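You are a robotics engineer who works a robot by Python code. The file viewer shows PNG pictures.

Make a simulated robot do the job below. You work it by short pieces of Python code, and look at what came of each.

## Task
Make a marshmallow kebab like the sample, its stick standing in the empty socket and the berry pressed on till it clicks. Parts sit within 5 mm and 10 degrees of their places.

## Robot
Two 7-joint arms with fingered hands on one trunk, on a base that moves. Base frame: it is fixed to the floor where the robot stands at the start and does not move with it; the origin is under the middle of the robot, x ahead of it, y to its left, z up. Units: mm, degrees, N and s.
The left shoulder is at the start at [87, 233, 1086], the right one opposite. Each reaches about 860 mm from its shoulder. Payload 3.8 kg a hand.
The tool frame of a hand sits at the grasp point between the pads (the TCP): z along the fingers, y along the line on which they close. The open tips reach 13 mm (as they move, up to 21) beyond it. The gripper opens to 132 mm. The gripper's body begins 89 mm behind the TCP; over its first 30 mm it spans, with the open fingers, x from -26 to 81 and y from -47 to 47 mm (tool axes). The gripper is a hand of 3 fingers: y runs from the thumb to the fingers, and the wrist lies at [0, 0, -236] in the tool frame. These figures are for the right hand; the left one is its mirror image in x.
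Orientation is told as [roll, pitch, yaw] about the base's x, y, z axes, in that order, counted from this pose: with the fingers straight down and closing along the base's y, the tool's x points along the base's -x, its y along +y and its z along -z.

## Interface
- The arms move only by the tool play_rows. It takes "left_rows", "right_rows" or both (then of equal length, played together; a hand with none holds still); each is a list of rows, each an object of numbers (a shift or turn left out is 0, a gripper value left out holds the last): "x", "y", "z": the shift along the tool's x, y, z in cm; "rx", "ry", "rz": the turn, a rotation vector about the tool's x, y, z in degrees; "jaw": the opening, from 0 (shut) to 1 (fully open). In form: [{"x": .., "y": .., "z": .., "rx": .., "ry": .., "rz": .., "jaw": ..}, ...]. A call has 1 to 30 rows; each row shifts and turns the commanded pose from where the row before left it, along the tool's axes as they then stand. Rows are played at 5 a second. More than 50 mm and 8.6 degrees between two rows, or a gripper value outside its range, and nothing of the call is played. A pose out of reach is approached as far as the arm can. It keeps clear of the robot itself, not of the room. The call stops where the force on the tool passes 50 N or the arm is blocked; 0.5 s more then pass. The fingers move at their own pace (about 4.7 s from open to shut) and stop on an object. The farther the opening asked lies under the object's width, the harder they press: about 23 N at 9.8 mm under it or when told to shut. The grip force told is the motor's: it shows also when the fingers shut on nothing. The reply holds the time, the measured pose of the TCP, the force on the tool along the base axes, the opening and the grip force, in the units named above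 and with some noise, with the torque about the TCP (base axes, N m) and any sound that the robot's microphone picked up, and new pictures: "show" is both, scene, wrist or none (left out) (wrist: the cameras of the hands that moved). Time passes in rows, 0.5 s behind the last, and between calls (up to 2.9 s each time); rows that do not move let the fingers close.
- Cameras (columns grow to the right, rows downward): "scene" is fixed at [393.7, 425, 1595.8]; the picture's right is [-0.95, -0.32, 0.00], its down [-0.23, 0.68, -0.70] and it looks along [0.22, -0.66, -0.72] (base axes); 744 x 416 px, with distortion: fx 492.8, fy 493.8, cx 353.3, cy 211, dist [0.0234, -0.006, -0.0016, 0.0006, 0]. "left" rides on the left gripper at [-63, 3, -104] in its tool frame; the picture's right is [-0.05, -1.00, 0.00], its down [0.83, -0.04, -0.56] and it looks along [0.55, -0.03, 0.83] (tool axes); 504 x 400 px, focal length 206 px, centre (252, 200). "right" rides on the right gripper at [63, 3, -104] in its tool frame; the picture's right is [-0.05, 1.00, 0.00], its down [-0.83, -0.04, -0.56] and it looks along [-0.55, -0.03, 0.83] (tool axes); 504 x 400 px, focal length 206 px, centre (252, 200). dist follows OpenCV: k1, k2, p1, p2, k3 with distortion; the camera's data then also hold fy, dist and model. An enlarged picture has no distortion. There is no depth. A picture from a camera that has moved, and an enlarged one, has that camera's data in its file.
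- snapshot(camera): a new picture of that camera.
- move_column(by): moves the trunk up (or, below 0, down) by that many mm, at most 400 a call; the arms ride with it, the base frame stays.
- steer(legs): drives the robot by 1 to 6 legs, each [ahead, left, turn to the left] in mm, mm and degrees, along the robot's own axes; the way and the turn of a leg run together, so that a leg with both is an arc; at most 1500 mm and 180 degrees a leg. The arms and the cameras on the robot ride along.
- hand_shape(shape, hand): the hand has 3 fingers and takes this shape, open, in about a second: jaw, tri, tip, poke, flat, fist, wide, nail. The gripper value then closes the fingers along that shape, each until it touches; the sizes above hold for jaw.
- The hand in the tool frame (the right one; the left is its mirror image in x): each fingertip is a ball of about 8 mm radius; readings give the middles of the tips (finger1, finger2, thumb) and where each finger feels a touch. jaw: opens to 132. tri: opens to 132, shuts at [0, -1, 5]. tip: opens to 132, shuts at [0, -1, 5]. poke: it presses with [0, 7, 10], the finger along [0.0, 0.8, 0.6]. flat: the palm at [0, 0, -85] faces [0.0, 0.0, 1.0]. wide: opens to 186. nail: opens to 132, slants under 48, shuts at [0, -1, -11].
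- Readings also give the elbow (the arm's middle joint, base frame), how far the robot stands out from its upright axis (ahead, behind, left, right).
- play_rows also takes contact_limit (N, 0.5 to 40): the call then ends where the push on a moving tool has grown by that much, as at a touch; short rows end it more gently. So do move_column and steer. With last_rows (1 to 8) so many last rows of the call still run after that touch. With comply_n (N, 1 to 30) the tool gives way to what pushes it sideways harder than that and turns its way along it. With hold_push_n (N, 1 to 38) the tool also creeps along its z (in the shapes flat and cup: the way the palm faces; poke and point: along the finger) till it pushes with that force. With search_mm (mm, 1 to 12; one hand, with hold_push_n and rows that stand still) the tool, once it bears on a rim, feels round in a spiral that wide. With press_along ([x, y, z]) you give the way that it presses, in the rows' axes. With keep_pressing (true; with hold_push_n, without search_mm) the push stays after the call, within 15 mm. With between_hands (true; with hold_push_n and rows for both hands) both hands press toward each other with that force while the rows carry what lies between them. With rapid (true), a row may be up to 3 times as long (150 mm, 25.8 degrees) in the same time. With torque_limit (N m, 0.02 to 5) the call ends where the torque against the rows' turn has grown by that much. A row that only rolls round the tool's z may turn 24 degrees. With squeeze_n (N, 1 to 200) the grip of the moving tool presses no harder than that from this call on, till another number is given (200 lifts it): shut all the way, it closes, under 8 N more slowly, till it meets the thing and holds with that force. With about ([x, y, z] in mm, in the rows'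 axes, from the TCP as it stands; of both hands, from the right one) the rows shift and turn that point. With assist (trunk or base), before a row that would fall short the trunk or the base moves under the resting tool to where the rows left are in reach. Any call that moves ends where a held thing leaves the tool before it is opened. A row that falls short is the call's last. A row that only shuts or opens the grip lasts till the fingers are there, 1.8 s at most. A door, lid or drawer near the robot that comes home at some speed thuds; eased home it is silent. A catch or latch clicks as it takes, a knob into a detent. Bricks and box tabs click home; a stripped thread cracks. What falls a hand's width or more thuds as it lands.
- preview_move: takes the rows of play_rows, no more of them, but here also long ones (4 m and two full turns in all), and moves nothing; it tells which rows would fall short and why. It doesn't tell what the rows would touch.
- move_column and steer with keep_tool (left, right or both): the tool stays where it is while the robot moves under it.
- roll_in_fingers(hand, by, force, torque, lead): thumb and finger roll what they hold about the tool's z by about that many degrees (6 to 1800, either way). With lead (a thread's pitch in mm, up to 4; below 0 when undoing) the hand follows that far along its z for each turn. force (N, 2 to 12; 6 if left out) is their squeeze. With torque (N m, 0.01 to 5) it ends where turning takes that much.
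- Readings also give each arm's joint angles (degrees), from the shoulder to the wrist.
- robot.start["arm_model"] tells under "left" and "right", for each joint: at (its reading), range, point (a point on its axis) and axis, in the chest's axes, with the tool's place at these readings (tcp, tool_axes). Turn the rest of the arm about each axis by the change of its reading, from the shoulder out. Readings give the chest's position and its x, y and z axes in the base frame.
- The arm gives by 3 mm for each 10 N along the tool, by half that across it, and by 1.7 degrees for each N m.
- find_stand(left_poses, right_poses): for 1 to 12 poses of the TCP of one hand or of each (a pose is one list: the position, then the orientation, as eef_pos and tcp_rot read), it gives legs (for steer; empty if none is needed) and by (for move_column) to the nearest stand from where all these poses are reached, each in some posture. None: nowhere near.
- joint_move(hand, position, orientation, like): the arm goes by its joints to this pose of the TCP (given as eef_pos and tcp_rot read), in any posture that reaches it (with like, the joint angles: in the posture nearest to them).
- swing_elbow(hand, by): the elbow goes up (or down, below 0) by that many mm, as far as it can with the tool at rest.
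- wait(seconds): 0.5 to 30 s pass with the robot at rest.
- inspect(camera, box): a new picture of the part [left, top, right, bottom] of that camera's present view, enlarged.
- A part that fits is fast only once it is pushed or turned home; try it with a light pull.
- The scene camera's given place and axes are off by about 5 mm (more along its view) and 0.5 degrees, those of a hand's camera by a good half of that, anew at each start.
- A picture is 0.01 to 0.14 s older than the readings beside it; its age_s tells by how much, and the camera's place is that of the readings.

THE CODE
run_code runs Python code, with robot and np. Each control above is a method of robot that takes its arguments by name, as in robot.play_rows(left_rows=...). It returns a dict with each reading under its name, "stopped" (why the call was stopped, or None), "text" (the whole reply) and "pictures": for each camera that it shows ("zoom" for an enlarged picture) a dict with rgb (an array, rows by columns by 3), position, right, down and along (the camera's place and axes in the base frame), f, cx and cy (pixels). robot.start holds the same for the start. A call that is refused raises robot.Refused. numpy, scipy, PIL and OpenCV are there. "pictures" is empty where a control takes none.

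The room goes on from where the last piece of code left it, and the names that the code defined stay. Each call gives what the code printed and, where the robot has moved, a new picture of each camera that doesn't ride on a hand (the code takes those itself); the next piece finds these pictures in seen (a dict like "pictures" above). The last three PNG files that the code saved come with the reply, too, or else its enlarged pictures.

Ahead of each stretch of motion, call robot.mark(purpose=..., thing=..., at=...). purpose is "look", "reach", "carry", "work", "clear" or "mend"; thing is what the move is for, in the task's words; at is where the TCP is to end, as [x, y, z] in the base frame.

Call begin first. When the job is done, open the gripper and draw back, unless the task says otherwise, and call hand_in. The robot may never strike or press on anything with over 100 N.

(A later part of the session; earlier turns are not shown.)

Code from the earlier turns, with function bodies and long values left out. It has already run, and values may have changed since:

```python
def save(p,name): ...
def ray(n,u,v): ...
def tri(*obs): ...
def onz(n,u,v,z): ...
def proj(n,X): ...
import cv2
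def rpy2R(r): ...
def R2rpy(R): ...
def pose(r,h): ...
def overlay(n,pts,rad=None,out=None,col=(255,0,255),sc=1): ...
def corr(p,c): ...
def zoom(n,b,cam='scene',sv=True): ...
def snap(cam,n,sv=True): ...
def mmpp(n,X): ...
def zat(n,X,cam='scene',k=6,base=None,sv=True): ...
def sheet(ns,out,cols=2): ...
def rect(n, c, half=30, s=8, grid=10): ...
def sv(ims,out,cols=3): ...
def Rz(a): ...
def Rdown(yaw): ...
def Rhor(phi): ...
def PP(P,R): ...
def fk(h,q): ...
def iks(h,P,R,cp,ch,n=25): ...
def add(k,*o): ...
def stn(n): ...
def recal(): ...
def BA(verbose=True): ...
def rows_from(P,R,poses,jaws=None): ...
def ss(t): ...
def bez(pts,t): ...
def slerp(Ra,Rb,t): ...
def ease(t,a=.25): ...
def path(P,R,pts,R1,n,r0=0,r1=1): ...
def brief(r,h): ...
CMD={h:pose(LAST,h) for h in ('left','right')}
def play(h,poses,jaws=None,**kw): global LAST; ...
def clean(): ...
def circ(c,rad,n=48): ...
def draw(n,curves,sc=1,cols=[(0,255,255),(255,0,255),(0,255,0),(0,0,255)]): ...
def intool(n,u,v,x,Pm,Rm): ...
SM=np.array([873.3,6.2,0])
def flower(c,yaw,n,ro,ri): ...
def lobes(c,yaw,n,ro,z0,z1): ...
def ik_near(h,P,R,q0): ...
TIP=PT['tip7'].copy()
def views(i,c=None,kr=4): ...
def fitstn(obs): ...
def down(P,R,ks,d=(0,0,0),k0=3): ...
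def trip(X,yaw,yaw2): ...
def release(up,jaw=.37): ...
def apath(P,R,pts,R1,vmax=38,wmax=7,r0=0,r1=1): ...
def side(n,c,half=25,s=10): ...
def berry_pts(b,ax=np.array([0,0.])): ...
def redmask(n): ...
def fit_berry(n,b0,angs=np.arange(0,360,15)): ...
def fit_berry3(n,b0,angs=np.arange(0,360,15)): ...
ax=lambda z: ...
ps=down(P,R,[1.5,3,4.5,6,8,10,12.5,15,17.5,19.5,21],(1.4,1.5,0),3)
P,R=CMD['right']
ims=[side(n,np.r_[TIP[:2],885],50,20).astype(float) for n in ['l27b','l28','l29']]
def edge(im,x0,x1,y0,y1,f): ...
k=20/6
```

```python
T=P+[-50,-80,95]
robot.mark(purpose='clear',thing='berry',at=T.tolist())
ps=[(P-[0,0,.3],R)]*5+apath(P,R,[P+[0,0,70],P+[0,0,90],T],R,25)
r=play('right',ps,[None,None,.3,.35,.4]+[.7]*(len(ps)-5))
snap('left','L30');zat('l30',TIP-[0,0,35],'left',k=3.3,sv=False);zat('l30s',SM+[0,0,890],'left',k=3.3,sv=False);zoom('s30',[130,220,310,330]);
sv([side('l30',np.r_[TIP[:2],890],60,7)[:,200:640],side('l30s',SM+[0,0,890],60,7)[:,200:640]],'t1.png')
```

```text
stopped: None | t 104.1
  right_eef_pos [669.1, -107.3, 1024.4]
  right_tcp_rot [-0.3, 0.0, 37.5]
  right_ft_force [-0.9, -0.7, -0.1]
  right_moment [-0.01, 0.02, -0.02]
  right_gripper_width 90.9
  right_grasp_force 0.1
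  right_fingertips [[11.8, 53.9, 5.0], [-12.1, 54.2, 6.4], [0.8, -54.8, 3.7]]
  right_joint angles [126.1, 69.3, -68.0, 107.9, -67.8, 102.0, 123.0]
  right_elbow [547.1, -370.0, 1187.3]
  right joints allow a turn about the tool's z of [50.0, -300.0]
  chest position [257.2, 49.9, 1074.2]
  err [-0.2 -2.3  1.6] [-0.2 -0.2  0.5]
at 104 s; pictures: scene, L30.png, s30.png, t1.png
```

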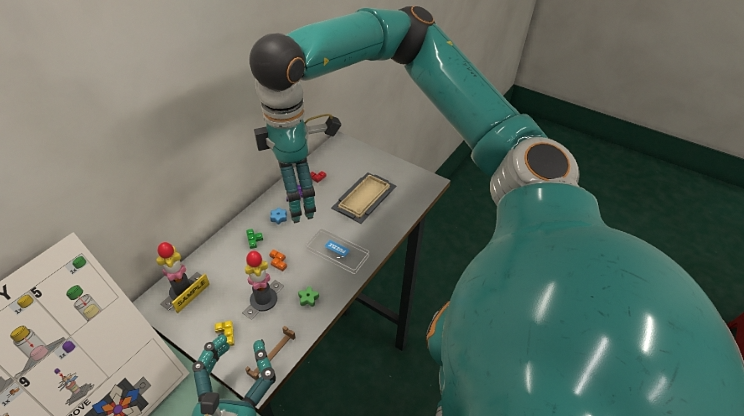

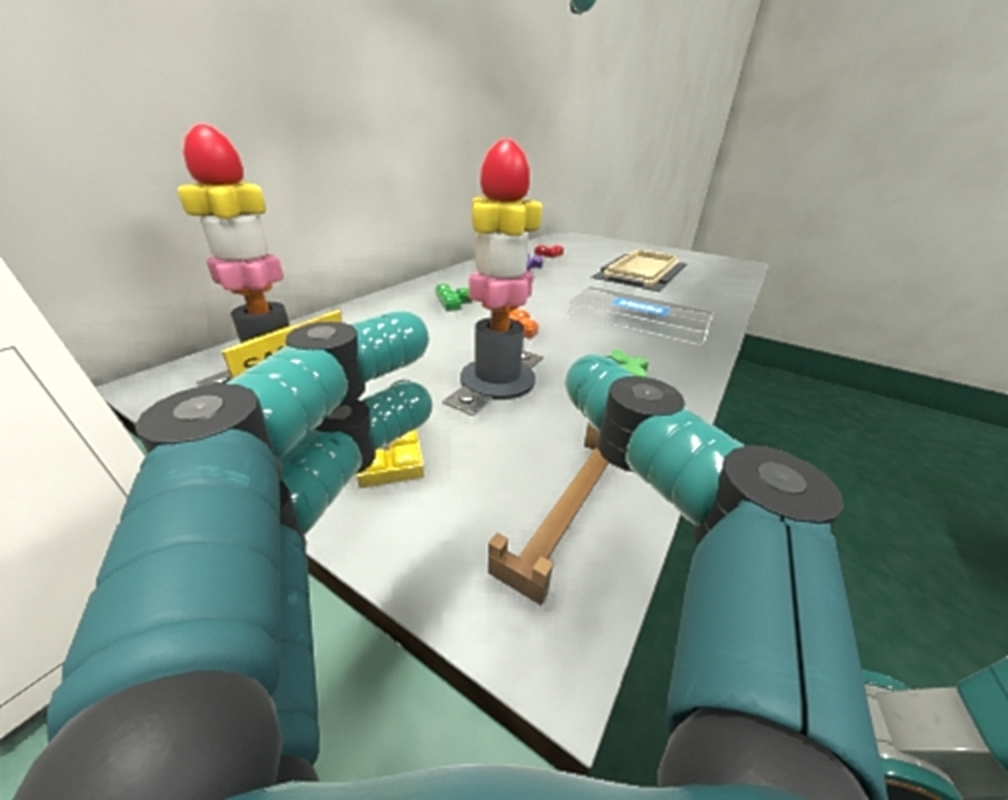

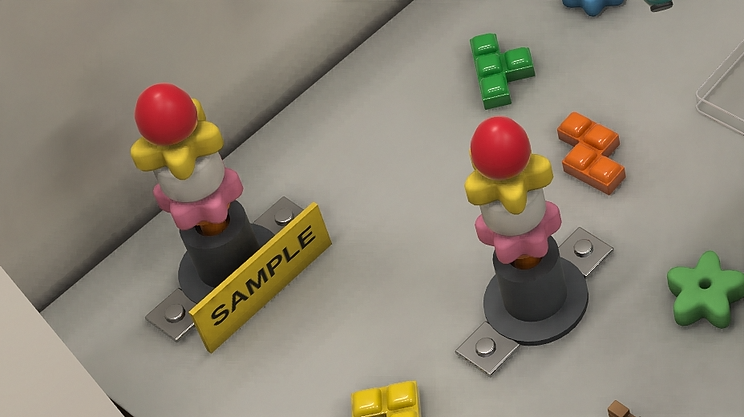

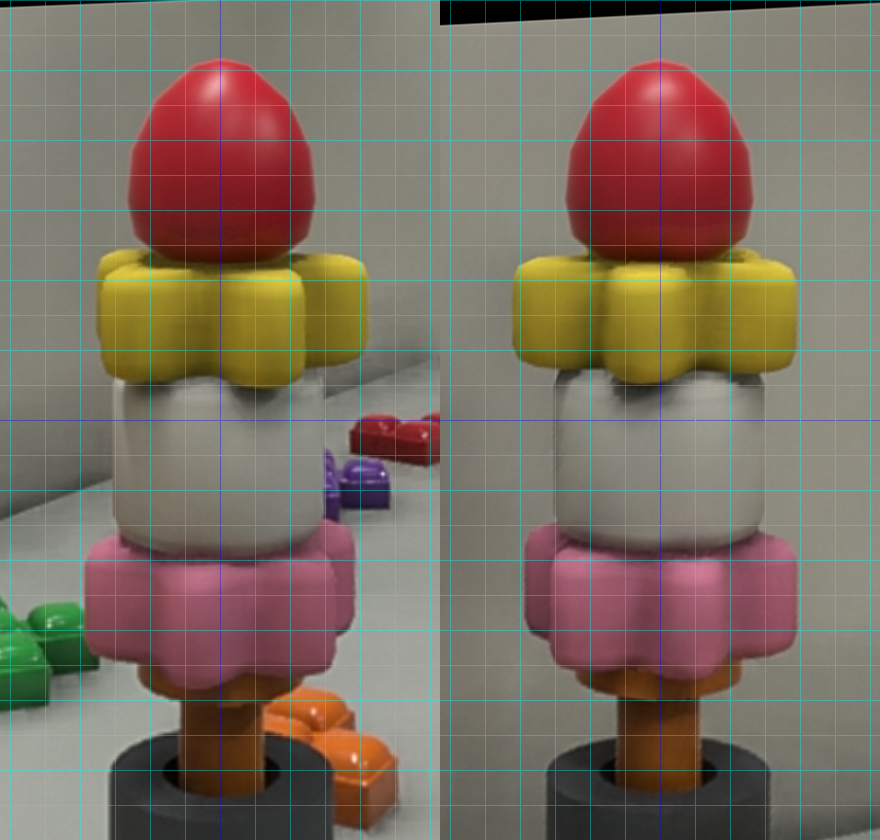

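Request:
hand_in()

```text
Handed in.
```

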